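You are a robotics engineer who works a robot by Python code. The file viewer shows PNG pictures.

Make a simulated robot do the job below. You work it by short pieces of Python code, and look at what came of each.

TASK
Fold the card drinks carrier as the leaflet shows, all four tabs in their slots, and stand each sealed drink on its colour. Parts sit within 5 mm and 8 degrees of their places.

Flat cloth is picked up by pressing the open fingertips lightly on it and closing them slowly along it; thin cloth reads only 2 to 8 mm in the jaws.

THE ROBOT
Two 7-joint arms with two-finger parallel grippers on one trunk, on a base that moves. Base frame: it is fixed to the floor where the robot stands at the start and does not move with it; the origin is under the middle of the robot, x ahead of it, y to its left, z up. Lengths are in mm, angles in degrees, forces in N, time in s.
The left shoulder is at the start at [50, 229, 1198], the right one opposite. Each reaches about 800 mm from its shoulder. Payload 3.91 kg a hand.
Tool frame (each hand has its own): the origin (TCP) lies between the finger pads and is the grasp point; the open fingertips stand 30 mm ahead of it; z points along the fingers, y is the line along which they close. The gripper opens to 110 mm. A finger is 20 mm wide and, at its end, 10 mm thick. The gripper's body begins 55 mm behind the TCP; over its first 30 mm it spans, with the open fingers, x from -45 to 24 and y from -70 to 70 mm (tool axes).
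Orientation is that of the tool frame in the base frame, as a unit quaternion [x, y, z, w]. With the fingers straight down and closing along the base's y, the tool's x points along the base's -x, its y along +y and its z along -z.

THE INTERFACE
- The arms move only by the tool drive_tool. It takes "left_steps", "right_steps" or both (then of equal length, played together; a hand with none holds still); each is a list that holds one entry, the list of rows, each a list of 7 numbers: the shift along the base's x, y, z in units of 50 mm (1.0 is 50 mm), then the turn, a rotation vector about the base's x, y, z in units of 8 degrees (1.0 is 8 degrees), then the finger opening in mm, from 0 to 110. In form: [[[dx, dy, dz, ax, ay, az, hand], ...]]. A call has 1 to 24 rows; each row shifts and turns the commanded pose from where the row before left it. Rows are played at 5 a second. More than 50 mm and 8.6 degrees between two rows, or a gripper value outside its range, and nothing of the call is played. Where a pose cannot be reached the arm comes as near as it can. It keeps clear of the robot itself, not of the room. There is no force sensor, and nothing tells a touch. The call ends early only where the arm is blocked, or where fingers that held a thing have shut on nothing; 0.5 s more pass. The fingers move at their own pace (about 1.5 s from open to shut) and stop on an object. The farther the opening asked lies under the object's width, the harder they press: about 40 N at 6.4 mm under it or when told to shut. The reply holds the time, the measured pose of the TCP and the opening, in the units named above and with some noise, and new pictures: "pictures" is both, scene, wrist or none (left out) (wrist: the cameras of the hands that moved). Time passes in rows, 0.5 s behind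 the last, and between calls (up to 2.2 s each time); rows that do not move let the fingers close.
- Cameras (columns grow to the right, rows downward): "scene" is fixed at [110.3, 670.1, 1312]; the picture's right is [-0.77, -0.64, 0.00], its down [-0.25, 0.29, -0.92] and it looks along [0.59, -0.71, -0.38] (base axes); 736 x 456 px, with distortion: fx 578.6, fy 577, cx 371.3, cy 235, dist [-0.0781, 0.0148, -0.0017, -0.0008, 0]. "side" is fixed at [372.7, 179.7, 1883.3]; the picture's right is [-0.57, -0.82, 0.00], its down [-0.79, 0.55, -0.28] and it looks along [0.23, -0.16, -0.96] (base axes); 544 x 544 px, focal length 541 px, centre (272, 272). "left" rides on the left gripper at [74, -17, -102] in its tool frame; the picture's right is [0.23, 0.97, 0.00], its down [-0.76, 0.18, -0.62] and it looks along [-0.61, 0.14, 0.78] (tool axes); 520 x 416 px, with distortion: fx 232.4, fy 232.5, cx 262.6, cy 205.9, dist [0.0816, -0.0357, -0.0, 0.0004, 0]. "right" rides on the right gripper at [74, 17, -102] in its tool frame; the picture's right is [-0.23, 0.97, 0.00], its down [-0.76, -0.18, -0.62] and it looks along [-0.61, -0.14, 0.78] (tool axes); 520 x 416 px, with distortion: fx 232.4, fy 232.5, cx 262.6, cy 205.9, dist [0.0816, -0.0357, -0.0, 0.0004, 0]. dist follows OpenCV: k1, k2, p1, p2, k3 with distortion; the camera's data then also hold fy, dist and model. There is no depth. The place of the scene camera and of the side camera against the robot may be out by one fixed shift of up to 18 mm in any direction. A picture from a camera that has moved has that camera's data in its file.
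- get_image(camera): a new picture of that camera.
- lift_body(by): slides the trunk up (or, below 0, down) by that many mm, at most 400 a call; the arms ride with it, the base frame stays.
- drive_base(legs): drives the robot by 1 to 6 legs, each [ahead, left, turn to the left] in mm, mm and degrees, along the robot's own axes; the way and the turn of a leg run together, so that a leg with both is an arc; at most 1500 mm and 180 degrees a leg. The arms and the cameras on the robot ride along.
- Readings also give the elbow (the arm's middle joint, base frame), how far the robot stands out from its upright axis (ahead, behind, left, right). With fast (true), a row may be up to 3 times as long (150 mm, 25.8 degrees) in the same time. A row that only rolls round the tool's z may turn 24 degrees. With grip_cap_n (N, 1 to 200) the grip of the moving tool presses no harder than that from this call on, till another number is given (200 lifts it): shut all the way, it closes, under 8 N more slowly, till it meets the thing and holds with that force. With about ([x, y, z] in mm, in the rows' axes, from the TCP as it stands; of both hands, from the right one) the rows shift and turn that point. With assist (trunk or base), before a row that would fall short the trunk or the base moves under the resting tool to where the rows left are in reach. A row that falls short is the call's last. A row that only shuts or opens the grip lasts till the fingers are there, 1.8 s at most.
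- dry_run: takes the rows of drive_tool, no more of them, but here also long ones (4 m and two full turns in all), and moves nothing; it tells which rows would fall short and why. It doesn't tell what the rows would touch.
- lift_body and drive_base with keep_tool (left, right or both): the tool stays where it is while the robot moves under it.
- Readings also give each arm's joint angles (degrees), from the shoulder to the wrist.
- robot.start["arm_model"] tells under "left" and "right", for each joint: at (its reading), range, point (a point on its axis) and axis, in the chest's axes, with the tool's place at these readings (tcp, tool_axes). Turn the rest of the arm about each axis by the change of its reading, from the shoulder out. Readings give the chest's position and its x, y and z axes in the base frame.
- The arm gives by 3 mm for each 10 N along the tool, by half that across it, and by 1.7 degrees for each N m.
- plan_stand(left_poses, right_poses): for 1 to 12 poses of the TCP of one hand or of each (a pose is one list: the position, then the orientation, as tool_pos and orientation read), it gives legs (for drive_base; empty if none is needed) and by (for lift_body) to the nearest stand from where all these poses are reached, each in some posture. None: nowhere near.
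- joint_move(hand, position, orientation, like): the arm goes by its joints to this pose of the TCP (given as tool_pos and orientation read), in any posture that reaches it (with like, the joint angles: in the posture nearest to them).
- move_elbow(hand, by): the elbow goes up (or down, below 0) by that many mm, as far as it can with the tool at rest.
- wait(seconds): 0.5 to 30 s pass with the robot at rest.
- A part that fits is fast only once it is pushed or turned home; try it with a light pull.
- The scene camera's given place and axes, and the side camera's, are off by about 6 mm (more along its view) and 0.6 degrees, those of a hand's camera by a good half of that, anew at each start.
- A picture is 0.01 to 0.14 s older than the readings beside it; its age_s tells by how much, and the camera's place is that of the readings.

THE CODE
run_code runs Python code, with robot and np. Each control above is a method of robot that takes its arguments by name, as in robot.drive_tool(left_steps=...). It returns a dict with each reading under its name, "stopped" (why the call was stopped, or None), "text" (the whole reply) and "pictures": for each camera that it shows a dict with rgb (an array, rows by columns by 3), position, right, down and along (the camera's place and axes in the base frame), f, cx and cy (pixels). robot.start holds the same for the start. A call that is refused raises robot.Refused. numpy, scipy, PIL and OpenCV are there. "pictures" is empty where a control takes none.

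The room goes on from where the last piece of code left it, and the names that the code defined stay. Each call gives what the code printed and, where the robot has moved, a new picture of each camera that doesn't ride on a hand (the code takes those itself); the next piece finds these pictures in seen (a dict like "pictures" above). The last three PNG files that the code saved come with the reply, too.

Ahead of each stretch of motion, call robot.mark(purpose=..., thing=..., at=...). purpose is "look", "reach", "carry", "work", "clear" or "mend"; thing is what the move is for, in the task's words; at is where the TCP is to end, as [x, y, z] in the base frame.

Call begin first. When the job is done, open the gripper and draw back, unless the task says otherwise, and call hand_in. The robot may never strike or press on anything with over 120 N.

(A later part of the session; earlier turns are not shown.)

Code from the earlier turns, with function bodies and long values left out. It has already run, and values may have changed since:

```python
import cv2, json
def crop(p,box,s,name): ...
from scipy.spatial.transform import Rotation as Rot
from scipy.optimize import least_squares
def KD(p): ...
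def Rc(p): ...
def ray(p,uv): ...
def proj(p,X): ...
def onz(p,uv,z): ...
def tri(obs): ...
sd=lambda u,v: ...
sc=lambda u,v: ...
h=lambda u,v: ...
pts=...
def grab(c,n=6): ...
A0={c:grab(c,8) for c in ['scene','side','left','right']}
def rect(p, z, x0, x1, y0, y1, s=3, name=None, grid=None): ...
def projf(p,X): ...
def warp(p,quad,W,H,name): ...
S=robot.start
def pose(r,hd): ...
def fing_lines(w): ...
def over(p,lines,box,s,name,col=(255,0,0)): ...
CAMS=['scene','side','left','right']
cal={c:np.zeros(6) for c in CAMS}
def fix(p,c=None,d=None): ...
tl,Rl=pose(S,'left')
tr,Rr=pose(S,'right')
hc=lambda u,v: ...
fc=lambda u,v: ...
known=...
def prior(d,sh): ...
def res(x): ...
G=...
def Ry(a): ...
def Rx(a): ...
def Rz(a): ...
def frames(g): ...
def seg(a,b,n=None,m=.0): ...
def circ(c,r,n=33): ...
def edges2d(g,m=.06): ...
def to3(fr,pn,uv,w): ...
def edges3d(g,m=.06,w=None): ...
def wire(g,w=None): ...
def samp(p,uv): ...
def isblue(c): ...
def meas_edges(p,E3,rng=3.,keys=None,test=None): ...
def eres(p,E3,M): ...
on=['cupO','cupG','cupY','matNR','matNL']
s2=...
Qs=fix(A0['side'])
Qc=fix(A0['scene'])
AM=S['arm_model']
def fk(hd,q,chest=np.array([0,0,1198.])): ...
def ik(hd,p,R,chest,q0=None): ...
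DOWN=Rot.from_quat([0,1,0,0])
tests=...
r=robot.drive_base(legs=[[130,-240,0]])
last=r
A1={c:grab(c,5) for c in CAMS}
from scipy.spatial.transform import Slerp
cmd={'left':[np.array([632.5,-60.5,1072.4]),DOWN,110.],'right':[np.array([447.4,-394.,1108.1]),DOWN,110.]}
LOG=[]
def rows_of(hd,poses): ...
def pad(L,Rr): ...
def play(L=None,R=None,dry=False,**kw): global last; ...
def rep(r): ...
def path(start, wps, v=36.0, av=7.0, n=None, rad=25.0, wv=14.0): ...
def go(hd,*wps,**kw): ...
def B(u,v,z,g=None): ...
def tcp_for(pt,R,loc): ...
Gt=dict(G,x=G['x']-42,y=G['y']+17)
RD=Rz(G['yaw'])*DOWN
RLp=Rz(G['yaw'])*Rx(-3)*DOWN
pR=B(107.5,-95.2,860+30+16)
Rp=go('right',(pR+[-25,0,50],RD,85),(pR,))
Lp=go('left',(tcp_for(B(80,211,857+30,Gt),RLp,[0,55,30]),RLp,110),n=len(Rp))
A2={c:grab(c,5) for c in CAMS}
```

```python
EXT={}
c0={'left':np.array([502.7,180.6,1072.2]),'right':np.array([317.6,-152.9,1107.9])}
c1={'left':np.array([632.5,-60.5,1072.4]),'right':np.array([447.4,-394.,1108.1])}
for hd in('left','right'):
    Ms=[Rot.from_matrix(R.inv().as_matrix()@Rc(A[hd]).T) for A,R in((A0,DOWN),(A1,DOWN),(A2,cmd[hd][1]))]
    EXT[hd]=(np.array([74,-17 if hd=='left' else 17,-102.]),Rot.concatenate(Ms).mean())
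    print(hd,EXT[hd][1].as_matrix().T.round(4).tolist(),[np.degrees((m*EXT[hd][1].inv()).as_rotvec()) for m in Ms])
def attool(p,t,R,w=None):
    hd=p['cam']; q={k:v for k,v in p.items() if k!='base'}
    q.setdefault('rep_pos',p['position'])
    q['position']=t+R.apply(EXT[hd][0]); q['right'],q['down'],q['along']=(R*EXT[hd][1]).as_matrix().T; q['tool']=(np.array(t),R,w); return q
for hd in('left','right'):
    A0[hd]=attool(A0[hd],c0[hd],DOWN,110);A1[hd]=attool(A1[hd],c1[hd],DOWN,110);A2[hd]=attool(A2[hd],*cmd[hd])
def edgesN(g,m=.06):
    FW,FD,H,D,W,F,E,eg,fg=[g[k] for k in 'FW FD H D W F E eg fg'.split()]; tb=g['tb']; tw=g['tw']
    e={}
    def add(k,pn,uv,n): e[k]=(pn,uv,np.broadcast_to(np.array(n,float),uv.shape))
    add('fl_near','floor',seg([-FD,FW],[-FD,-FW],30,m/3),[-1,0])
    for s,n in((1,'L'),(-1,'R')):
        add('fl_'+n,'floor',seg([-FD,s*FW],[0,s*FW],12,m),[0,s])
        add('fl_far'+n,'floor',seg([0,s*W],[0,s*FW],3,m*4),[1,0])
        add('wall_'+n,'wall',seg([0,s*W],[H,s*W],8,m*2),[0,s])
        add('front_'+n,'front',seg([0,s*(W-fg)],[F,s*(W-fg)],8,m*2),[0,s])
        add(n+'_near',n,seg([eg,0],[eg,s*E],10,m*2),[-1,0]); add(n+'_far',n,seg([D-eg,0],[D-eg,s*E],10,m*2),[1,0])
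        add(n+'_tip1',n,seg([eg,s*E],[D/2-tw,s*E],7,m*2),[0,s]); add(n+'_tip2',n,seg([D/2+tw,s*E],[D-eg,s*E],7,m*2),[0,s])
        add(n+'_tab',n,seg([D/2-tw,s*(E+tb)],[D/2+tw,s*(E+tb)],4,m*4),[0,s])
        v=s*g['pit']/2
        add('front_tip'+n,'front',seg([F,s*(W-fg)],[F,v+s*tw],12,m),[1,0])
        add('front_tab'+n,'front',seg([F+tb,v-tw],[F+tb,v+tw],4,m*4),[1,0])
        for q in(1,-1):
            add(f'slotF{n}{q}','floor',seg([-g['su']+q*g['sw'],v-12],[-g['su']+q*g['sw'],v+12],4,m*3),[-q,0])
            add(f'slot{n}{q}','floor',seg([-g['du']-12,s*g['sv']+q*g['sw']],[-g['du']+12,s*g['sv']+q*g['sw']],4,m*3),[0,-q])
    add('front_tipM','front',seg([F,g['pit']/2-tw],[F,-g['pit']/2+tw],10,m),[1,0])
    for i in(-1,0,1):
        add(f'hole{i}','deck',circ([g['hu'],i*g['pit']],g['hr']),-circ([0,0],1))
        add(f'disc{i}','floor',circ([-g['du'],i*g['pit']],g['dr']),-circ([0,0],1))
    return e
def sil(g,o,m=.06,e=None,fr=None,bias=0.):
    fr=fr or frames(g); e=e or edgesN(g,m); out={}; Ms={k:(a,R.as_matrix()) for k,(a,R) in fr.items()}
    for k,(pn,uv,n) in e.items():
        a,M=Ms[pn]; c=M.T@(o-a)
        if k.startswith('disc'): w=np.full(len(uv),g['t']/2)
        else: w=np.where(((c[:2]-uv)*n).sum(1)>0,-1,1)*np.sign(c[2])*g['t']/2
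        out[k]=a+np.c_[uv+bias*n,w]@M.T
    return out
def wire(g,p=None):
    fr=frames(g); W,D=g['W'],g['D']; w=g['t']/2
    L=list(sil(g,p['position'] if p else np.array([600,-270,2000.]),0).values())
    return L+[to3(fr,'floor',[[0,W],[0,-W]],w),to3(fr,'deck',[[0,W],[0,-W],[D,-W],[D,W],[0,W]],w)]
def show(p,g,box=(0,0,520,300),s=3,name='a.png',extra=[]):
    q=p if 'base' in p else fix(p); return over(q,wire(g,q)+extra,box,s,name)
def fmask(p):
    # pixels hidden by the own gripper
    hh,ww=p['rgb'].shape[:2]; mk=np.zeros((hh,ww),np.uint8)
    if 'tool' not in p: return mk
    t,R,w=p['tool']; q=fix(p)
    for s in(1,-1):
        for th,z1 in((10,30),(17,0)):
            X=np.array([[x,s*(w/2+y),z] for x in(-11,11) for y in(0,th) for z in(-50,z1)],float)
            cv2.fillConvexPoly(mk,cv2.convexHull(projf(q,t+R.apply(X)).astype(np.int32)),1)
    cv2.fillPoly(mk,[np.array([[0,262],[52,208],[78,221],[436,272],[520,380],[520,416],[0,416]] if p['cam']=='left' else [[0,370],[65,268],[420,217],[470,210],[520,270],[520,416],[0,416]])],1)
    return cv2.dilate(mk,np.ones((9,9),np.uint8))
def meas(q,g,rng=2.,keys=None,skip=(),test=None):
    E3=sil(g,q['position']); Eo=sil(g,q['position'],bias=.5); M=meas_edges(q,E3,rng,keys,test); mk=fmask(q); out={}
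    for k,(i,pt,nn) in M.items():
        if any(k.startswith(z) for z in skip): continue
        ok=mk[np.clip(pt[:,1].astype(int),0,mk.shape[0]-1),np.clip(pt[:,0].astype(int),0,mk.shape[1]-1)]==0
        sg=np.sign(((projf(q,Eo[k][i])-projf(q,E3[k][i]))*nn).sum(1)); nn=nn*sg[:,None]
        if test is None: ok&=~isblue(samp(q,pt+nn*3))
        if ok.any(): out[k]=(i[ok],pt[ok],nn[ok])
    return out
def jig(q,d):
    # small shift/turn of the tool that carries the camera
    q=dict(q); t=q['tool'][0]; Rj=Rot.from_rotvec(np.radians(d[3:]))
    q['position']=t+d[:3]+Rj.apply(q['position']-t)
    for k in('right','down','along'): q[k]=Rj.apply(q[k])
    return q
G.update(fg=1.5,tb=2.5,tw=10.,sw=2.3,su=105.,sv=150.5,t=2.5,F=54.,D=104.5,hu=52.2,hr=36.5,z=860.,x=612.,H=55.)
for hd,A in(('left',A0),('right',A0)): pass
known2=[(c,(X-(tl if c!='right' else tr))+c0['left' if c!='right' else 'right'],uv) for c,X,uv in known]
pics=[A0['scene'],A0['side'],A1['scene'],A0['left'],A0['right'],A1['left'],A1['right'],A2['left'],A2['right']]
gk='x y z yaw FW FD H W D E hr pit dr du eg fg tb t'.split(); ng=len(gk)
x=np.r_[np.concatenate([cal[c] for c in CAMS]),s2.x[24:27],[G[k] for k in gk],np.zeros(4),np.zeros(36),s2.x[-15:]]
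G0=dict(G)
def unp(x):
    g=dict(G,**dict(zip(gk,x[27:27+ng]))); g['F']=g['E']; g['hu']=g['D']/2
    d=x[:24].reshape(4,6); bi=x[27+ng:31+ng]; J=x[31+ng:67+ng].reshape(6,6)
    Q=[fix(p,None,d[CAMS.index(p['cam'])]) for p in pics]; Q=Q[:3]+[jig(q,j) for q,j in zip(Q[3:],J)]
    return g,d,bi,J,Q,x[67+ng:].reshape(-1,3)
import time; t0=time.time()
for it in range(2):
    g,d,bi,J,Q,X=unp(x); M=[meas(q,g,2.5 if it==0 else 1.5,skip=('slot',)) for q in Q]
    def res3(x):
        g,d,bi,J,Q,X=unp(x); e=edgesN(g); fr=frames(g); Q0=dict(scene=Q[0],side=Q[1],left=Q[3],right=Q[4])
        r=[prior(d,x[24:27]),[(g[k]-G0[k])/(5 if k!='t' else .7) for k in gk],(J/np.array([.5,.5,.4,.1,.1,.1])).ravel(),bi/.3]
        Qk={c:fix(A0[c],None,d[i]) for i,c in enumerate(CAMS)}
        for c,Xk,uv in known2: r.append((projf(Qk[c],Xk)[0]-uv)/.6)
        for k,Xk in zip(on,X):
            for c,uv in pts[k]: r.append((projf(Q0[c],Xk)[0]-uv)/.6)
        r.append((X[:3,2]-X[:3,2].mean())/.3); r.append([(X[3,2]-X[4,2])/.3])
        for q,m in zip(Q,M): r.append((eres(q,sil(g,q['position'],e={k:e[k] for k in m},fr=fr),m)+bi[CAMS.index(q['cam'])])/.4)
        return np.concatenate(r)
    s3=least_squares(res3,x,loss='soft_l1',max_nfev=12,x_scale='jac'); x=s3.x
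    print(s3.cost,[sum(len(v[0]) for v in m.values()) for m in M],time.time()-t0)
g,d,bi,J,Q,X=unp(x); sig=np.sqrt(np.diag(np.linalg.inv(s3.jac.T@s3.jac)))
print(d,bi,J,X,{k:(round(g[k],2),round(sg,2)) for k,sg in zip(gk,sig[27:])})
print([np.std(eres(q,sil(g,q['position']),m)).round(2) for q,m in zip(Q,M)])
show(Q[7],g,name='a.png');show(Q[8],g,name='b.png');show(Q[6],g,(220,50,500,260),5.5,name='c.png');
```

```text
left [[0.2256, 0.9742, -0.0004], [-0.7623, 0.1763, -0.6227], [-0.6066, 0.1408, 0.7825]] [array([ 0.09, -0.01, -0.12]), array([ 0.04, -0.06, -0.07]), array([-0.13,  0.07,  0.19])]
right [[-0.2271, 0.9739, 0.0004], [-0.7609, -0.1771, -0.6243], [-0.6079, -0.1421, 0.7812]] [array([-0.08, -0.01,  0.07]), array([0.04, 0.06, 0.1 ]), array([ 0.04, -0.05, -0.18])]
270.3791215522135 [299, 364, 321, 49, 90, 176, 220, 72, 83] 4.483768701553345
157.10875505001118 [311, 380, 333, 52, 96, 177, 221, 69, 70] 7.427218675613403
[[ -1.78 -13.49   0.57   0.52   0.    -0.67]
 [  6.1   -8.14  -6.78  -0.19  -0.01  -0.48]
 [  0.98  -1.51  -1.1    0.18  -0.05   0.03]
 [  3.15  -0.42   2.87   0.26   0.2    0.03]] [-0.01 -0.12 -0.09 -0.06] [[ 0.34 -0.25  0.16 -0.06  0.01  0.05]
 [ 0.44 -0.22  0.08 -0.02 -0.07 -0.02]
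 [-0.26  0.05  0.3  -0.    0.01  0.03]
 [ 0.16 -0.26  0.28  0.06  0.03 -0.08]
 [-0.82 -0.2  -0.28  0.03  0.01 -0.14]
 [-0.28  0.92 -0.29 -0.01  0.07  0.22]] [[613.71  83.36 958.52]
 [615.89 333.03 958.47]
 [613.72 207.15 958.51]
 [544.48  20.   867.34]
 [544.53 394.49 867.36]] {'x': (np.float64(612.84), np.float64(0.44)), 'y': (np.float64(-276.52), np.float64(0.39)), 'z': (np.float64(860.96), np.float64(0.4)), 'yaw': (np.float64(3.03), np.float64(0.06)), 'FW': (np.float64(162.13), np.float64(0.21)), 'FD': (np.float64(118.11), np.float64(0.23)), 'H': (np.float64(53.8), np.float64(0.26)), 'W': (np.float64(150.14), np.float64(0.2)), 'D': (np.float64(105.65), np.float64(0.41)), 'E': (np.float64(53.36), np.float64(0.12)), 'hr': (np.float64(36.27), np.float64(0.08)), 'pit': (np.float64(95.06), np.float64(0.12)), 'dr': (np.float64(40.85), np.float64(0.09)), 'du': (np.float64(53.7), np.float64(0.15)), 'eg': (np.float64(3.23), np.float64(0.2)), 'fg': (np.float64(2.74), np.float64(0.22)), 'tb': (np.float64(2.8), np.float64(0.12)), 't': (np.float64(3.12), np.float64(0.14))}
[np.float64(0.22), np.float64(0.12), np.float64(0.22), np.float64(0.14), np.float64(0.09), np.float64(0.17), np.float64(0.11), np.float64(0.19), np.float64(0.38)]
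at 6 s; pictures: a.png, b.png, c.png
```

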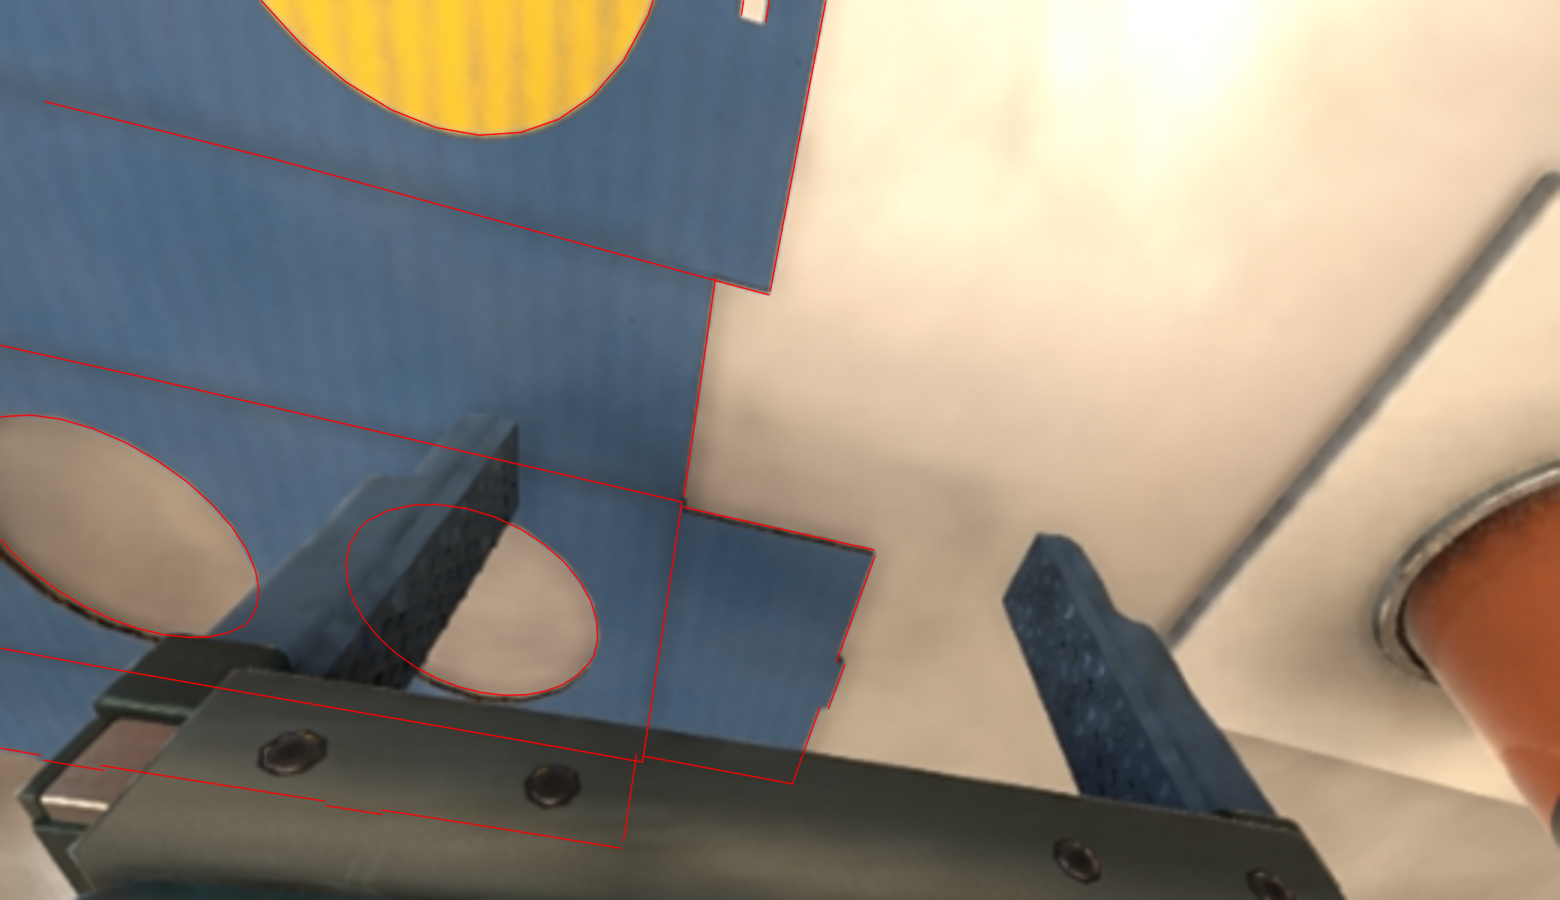

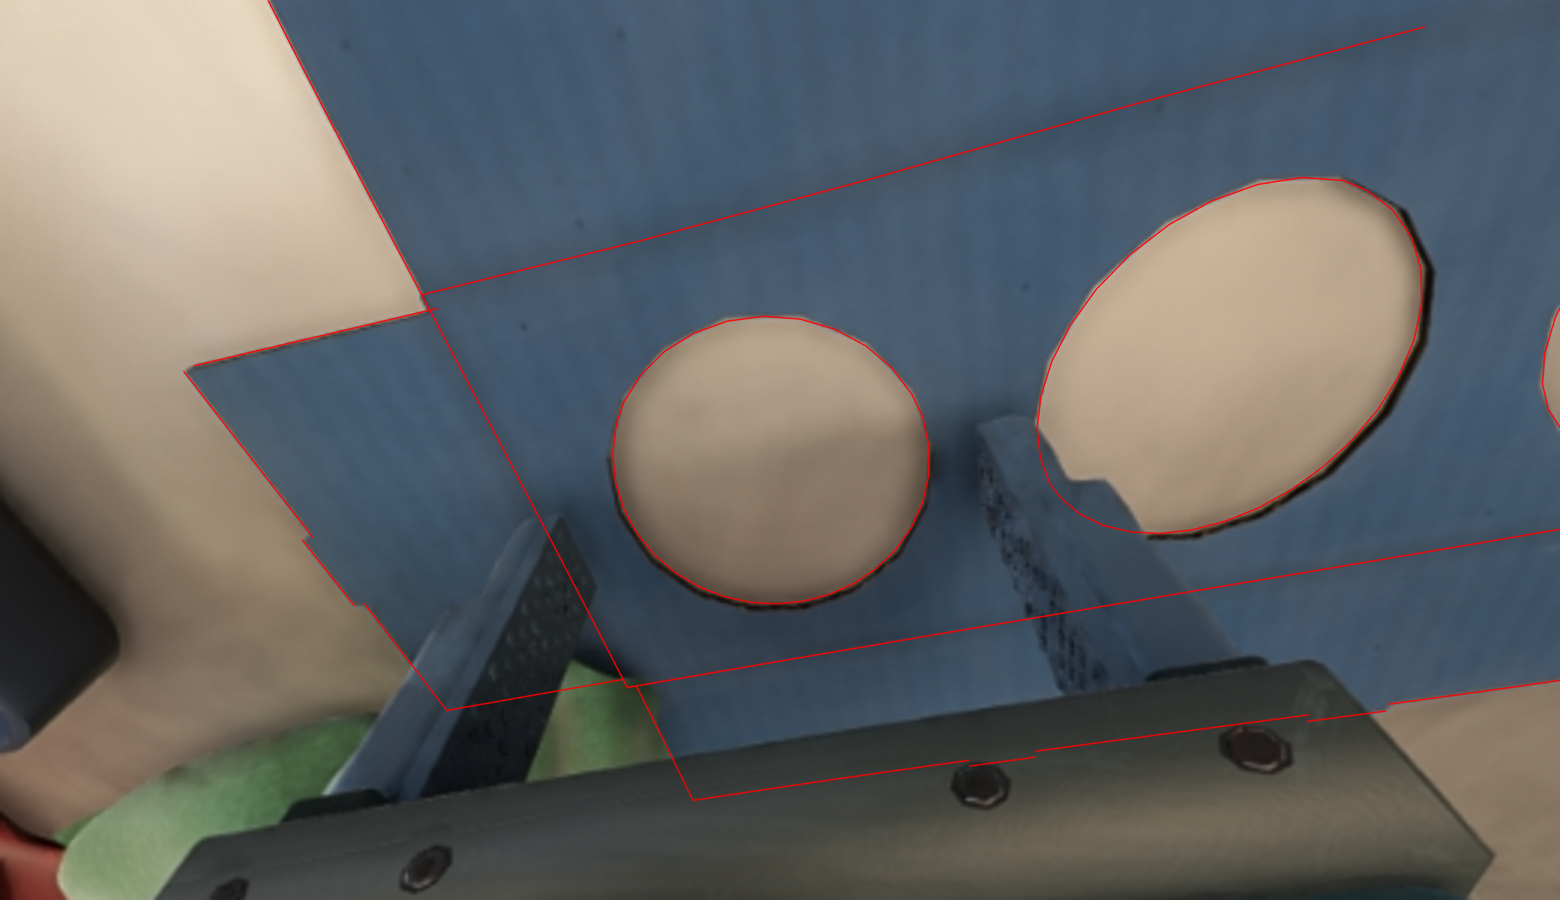

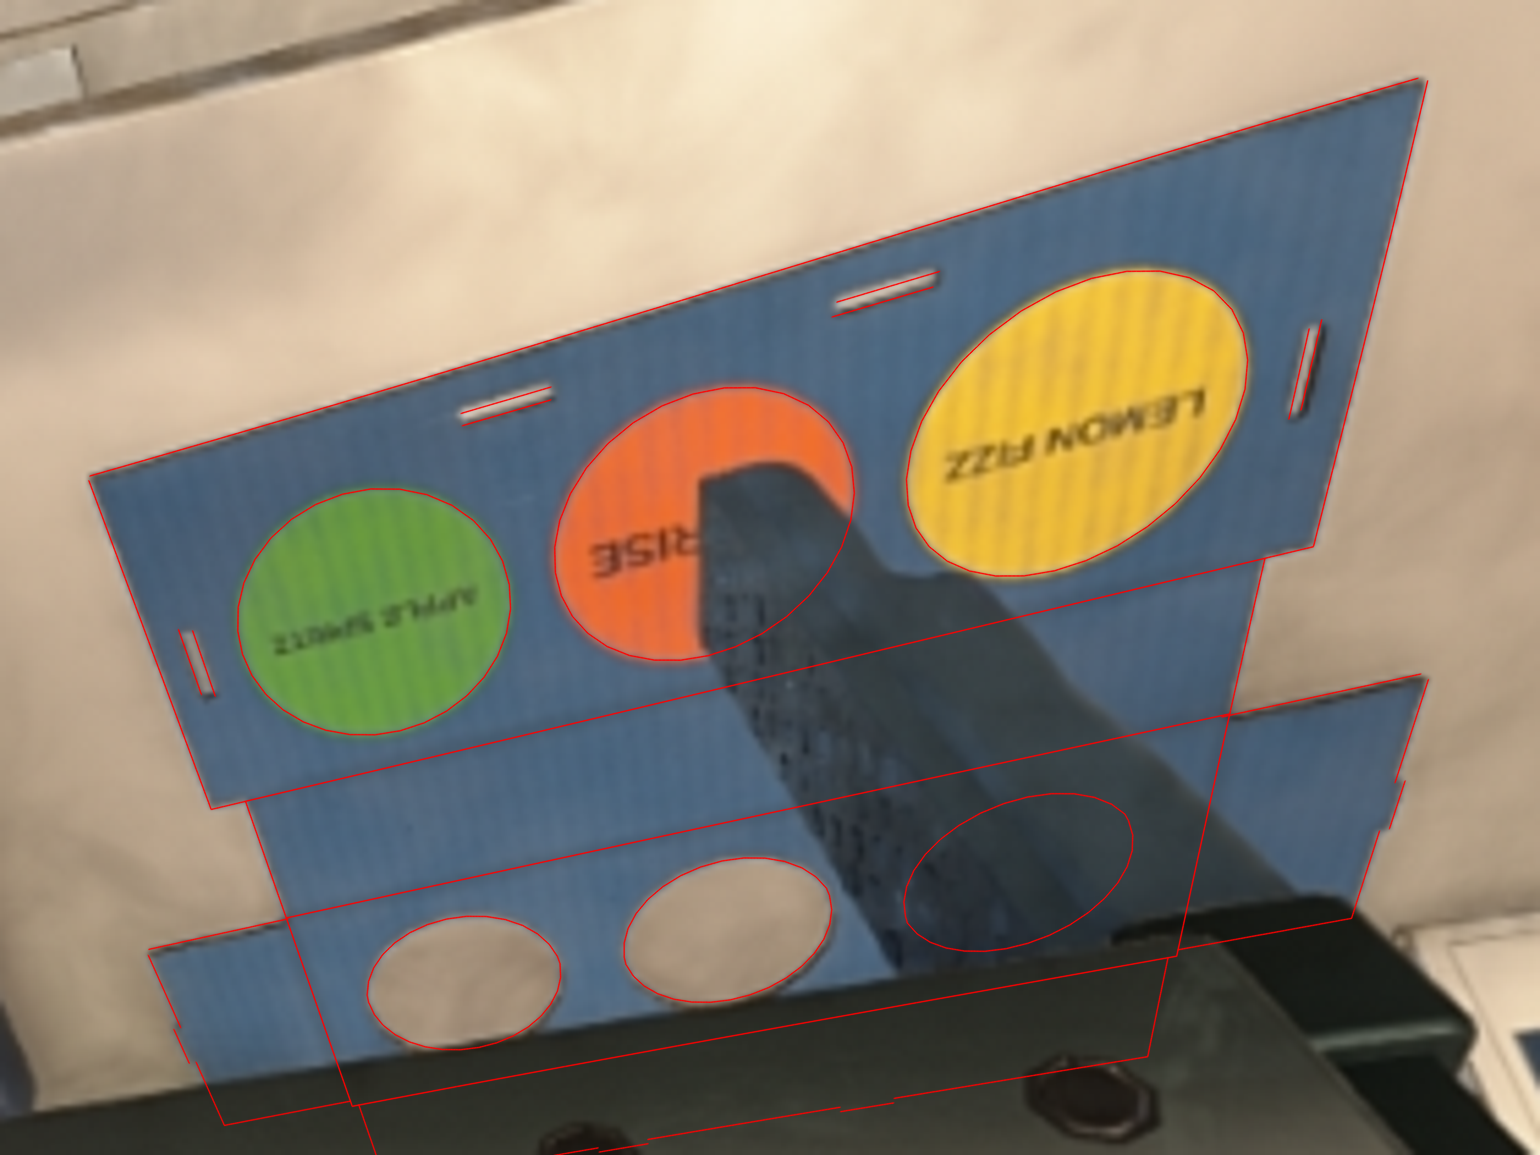

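```python
for i,c in enumerate(CAMS): cal[c]=d[i].copy()
G={k:float(v) for k,v in g.items()}; G['t']=3.; Gstart=dict(G); CUP0=X.copy()
Qflat=Q
Ms=[meas(q,G,.5,keys=['slot'],test=lambda a,b:True) for q in Q]
Gt=dict(G,x=G['x']-43,y=G['y']+17)
p0=B(106.6,-94.5,861+30-4.5); p1=B(106.6,-94.5,861+30-4.5,Gt)
robot.mark(purpose='work',thing='card drinks carrier (slide it clear of the cloth and hold it down)',at=p1.tolist())
Rp=go('right',(p0,),n=4); Rp+=path(list(Rp[-1]),[(p1,)],n=7)
play(None,Rp)
def snap(n=4):
    A={c:grab(c,n) for c in CAMS}
    for hd in('left','right'): A[hd]=attool(A[hd],*cmd[hd]); print(hd,'cam rep - cmd',A[hd]['rep_pos']-A[hd]['position'])
    return A
A3=snap()
show(A3['left'],Gt,name='a.png');show(A3['right'],Gt,name='b.png');show(A3['side'],Gt,(240,0,520,320),4,name='c.png');
```

```text
left cmd [640.82 -98.13 919.84] err [-0.82 -0.17  1.46] fk err [-0.17 -0.37 -0.39] rot [ 0.13 -0.04 -0.14] w 110.1 q [  95.1   29.7 -114.1   85.5  -81.7   66.5 -124.2]
right cmd [ 681.29 -348.26  886.5 ] err [ 2.11 -0.54  8.3 ] fk err [ 2.46 -0.11  5.67] rot [ 0.13 -0.68 -0.03] w 85.9 q [  75.3   19.8  -87.    67.5 -102.5   82.5 -135. ]
t 8.3 chest [127.8, -241.3, 1199.1] [-418.0, 85.0]
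left cam rep - cmd [-0.13 -1.06  0.31]
right cam rep - cmd [ 1.1  -2.14  7.3 ]
at 8 s; pictures: scene, side, a.png, b.png, c.png
```

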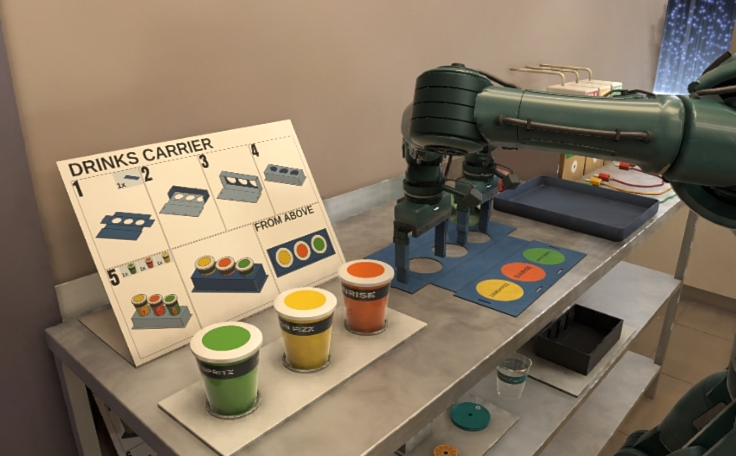

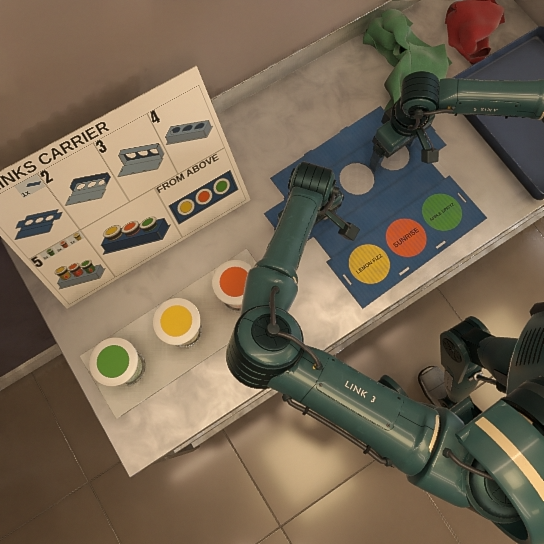

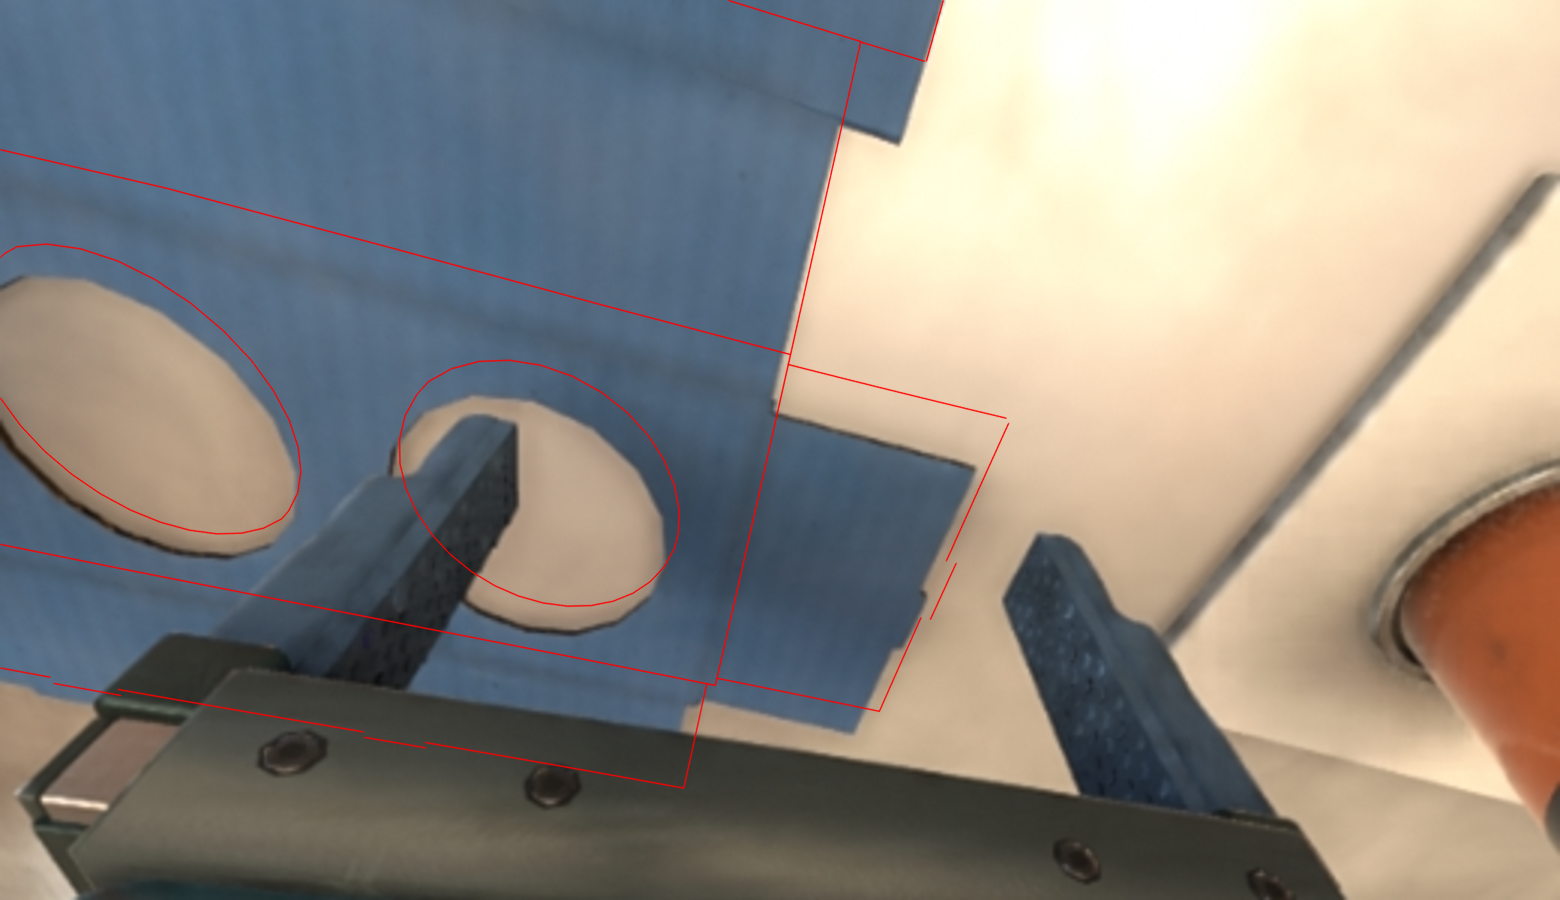

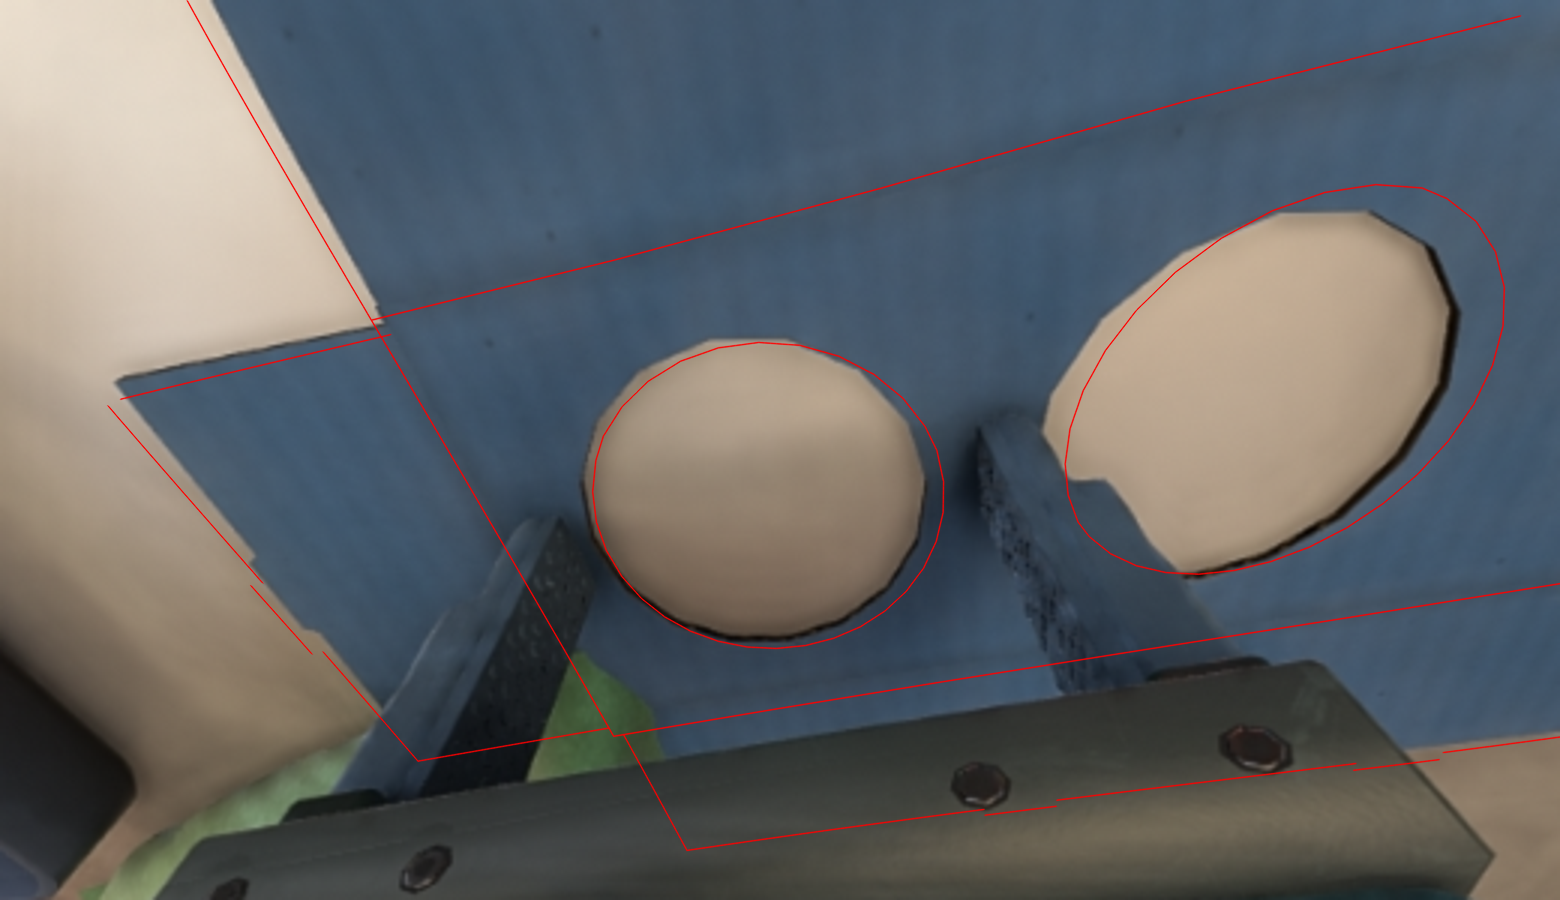

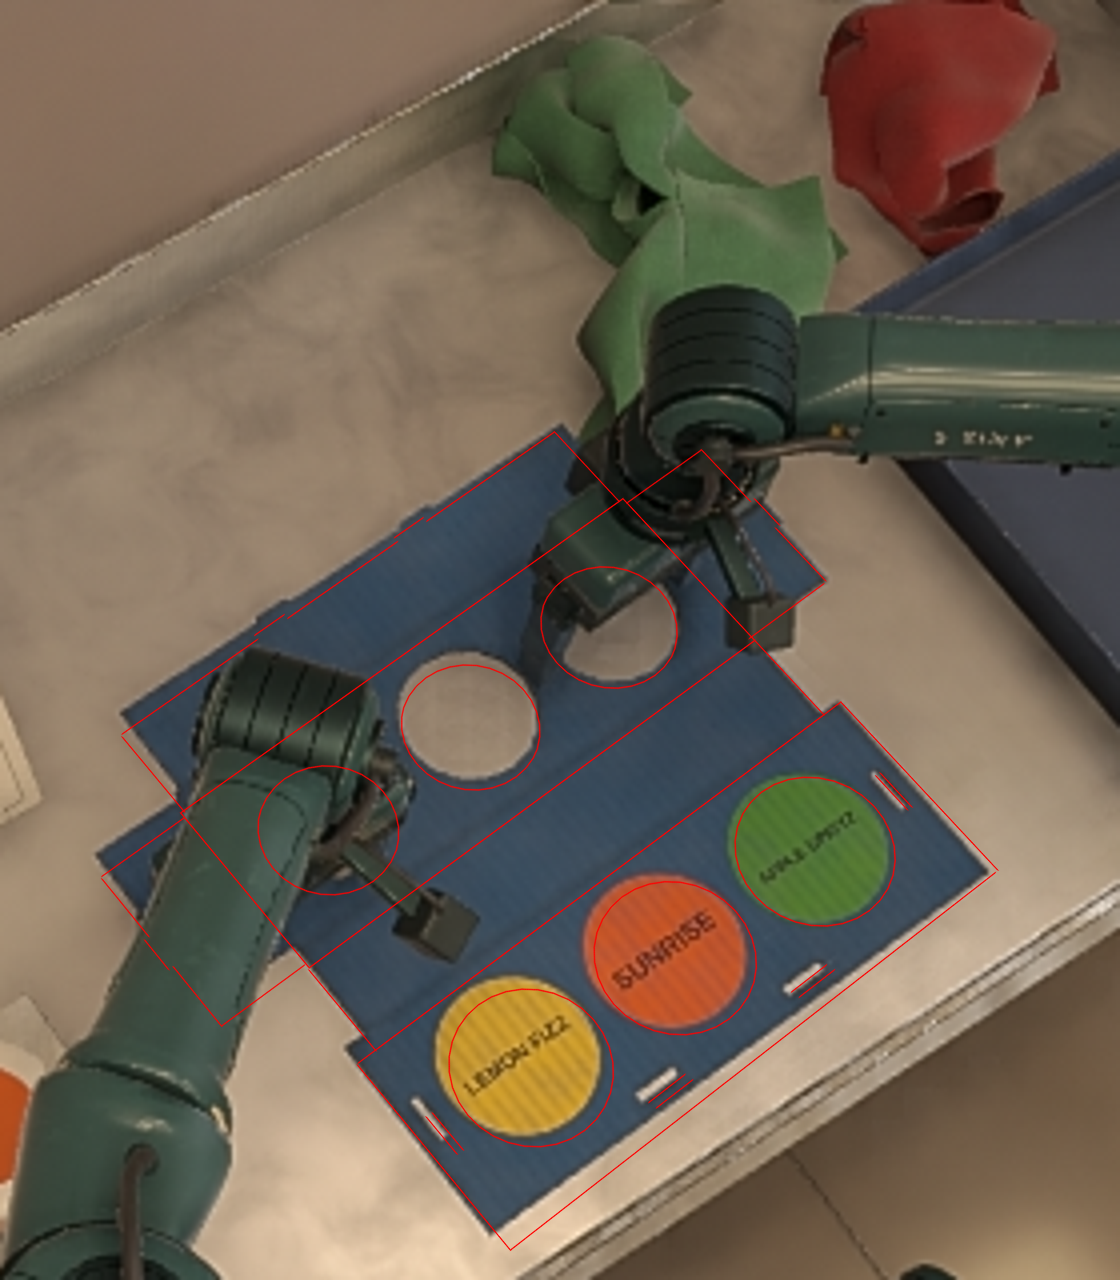

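```python
def fitg(ps,g0,keys,js=None,rngs=(6,3,1.5),skip=None,sig={},verbose=True,only=None):
    ps=[fix(p) for p in ps]; hi=[i for i,p in enumerate(ps) if 'tool' in p]
    js=js or {}; sj=np.array([js.get(ps[i]['cam'],[.5,.5,.4,.1,.1,.1]) for i in hi]).reshape(-1,6)
    x=np.r_[[g0[k] for k in keys],np.zeros(6*len(hi))]; nk=len(keys); skip=skip or {}; only=only or {}
    def un(x):
        Q=list(ps)
        for j,i in enumerate(hi): Q[i]=jig(ps[i],x[nk+6*j:nk+6*j+6])
        return dict(g0,**dict(zip(keys,x[:nk].tolist()))),Q
    for rg in rngs:
        g,Q=un(x); M=[meas(q,g,rg if 'tool' in q else max(1.,rg/2),keys=only.get(q['cam']),skip=('slot',)+tuple(skip.get(q['cam'],()))) for q in Q]
        def f(x):
            g,Q=un(x); e=edgesN(g); fr=frames(g)
            r=[[(g[k]-g0[k])/sig.get(k,20) for k in keys],x[nk:]/sj.ravel()]
            for q,m in zip(Q,M): r.append((eres(q,sil(g,q['position'],e={k:e[k] for k in m},fr=fr),m)-.07)/.4)
            return np.concatenate(r)
        s=least_squares(f,x,loss='cauchy' if rg<=2 else 'soft_l1',max_nfev=25,x_scale='jac'); x=s.x
    g,Q=un(x); sg=np.sqrt(np.diag(np.linalg.pinv(s.jac.T@s.jac)))
    if verbose:
        print({k:(round(g[k],2),round(float(sg[i]),2)) for i,k in enumerate(keys)})
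        for j,i in enumerate(hi): print(' jig',ps[i]['cam'],x[nk+6*j:nk+6*j+6])
        print(' n,rms',[(q['cam'],sum(len(v[0]) for v in m.values()),round(float(np.std(eres(q,sil(g,q['position']),m))),2)) for q,m in zip(Q,M) if m])
    return g,Q
g1,_=fitg([A3['side'],A3['scene']],dict(Gt,x=Gt['x']+4,yaw=1.5),['x','y','yaw'])
tR,RR=pose(last,'right'); pr=attool(A3['right'],tR,RR,86)
G,Q=fitg([A3['side'],A3['scene'],A3['left'],pr],g1,['x','y','yaw'],js={'right':[1.5,1.5,2,.2,.2,.2]})
print(tR)
show(Q[2],G,name='a.png');show(Q[3],G,(0,60,520,360),name='b.png');crop(A3['scene'],(400,155,530,265),8,'c.png')
```

```text
{'x': (575.97, 0.06), 'y': (-259.02, 0.08), 'yaw': (1.34, 0.03)}
 n,rms [('side', 259, 0.14), ('scene', 261, 0.26)]
{'x': (575.98, 0.06), 'y': (-259.02, 0.08), 'yaw': (1.34, 0.03)}
 jig left [-0.9   0.11  1.46  0.03  0.55 -0.11]
 jig right [ 0.19  0.99 -1.78  0.03  0.48  0.15]
 n,rms [('side', 259, 0.14), ('scene', 261, 0.26), ('left', 92, 0.28), ('right', 63, 0.48)]
[ 683.4 -348.8  894.8]
at 8 s; pictures: a.png, b.png, c.png
```

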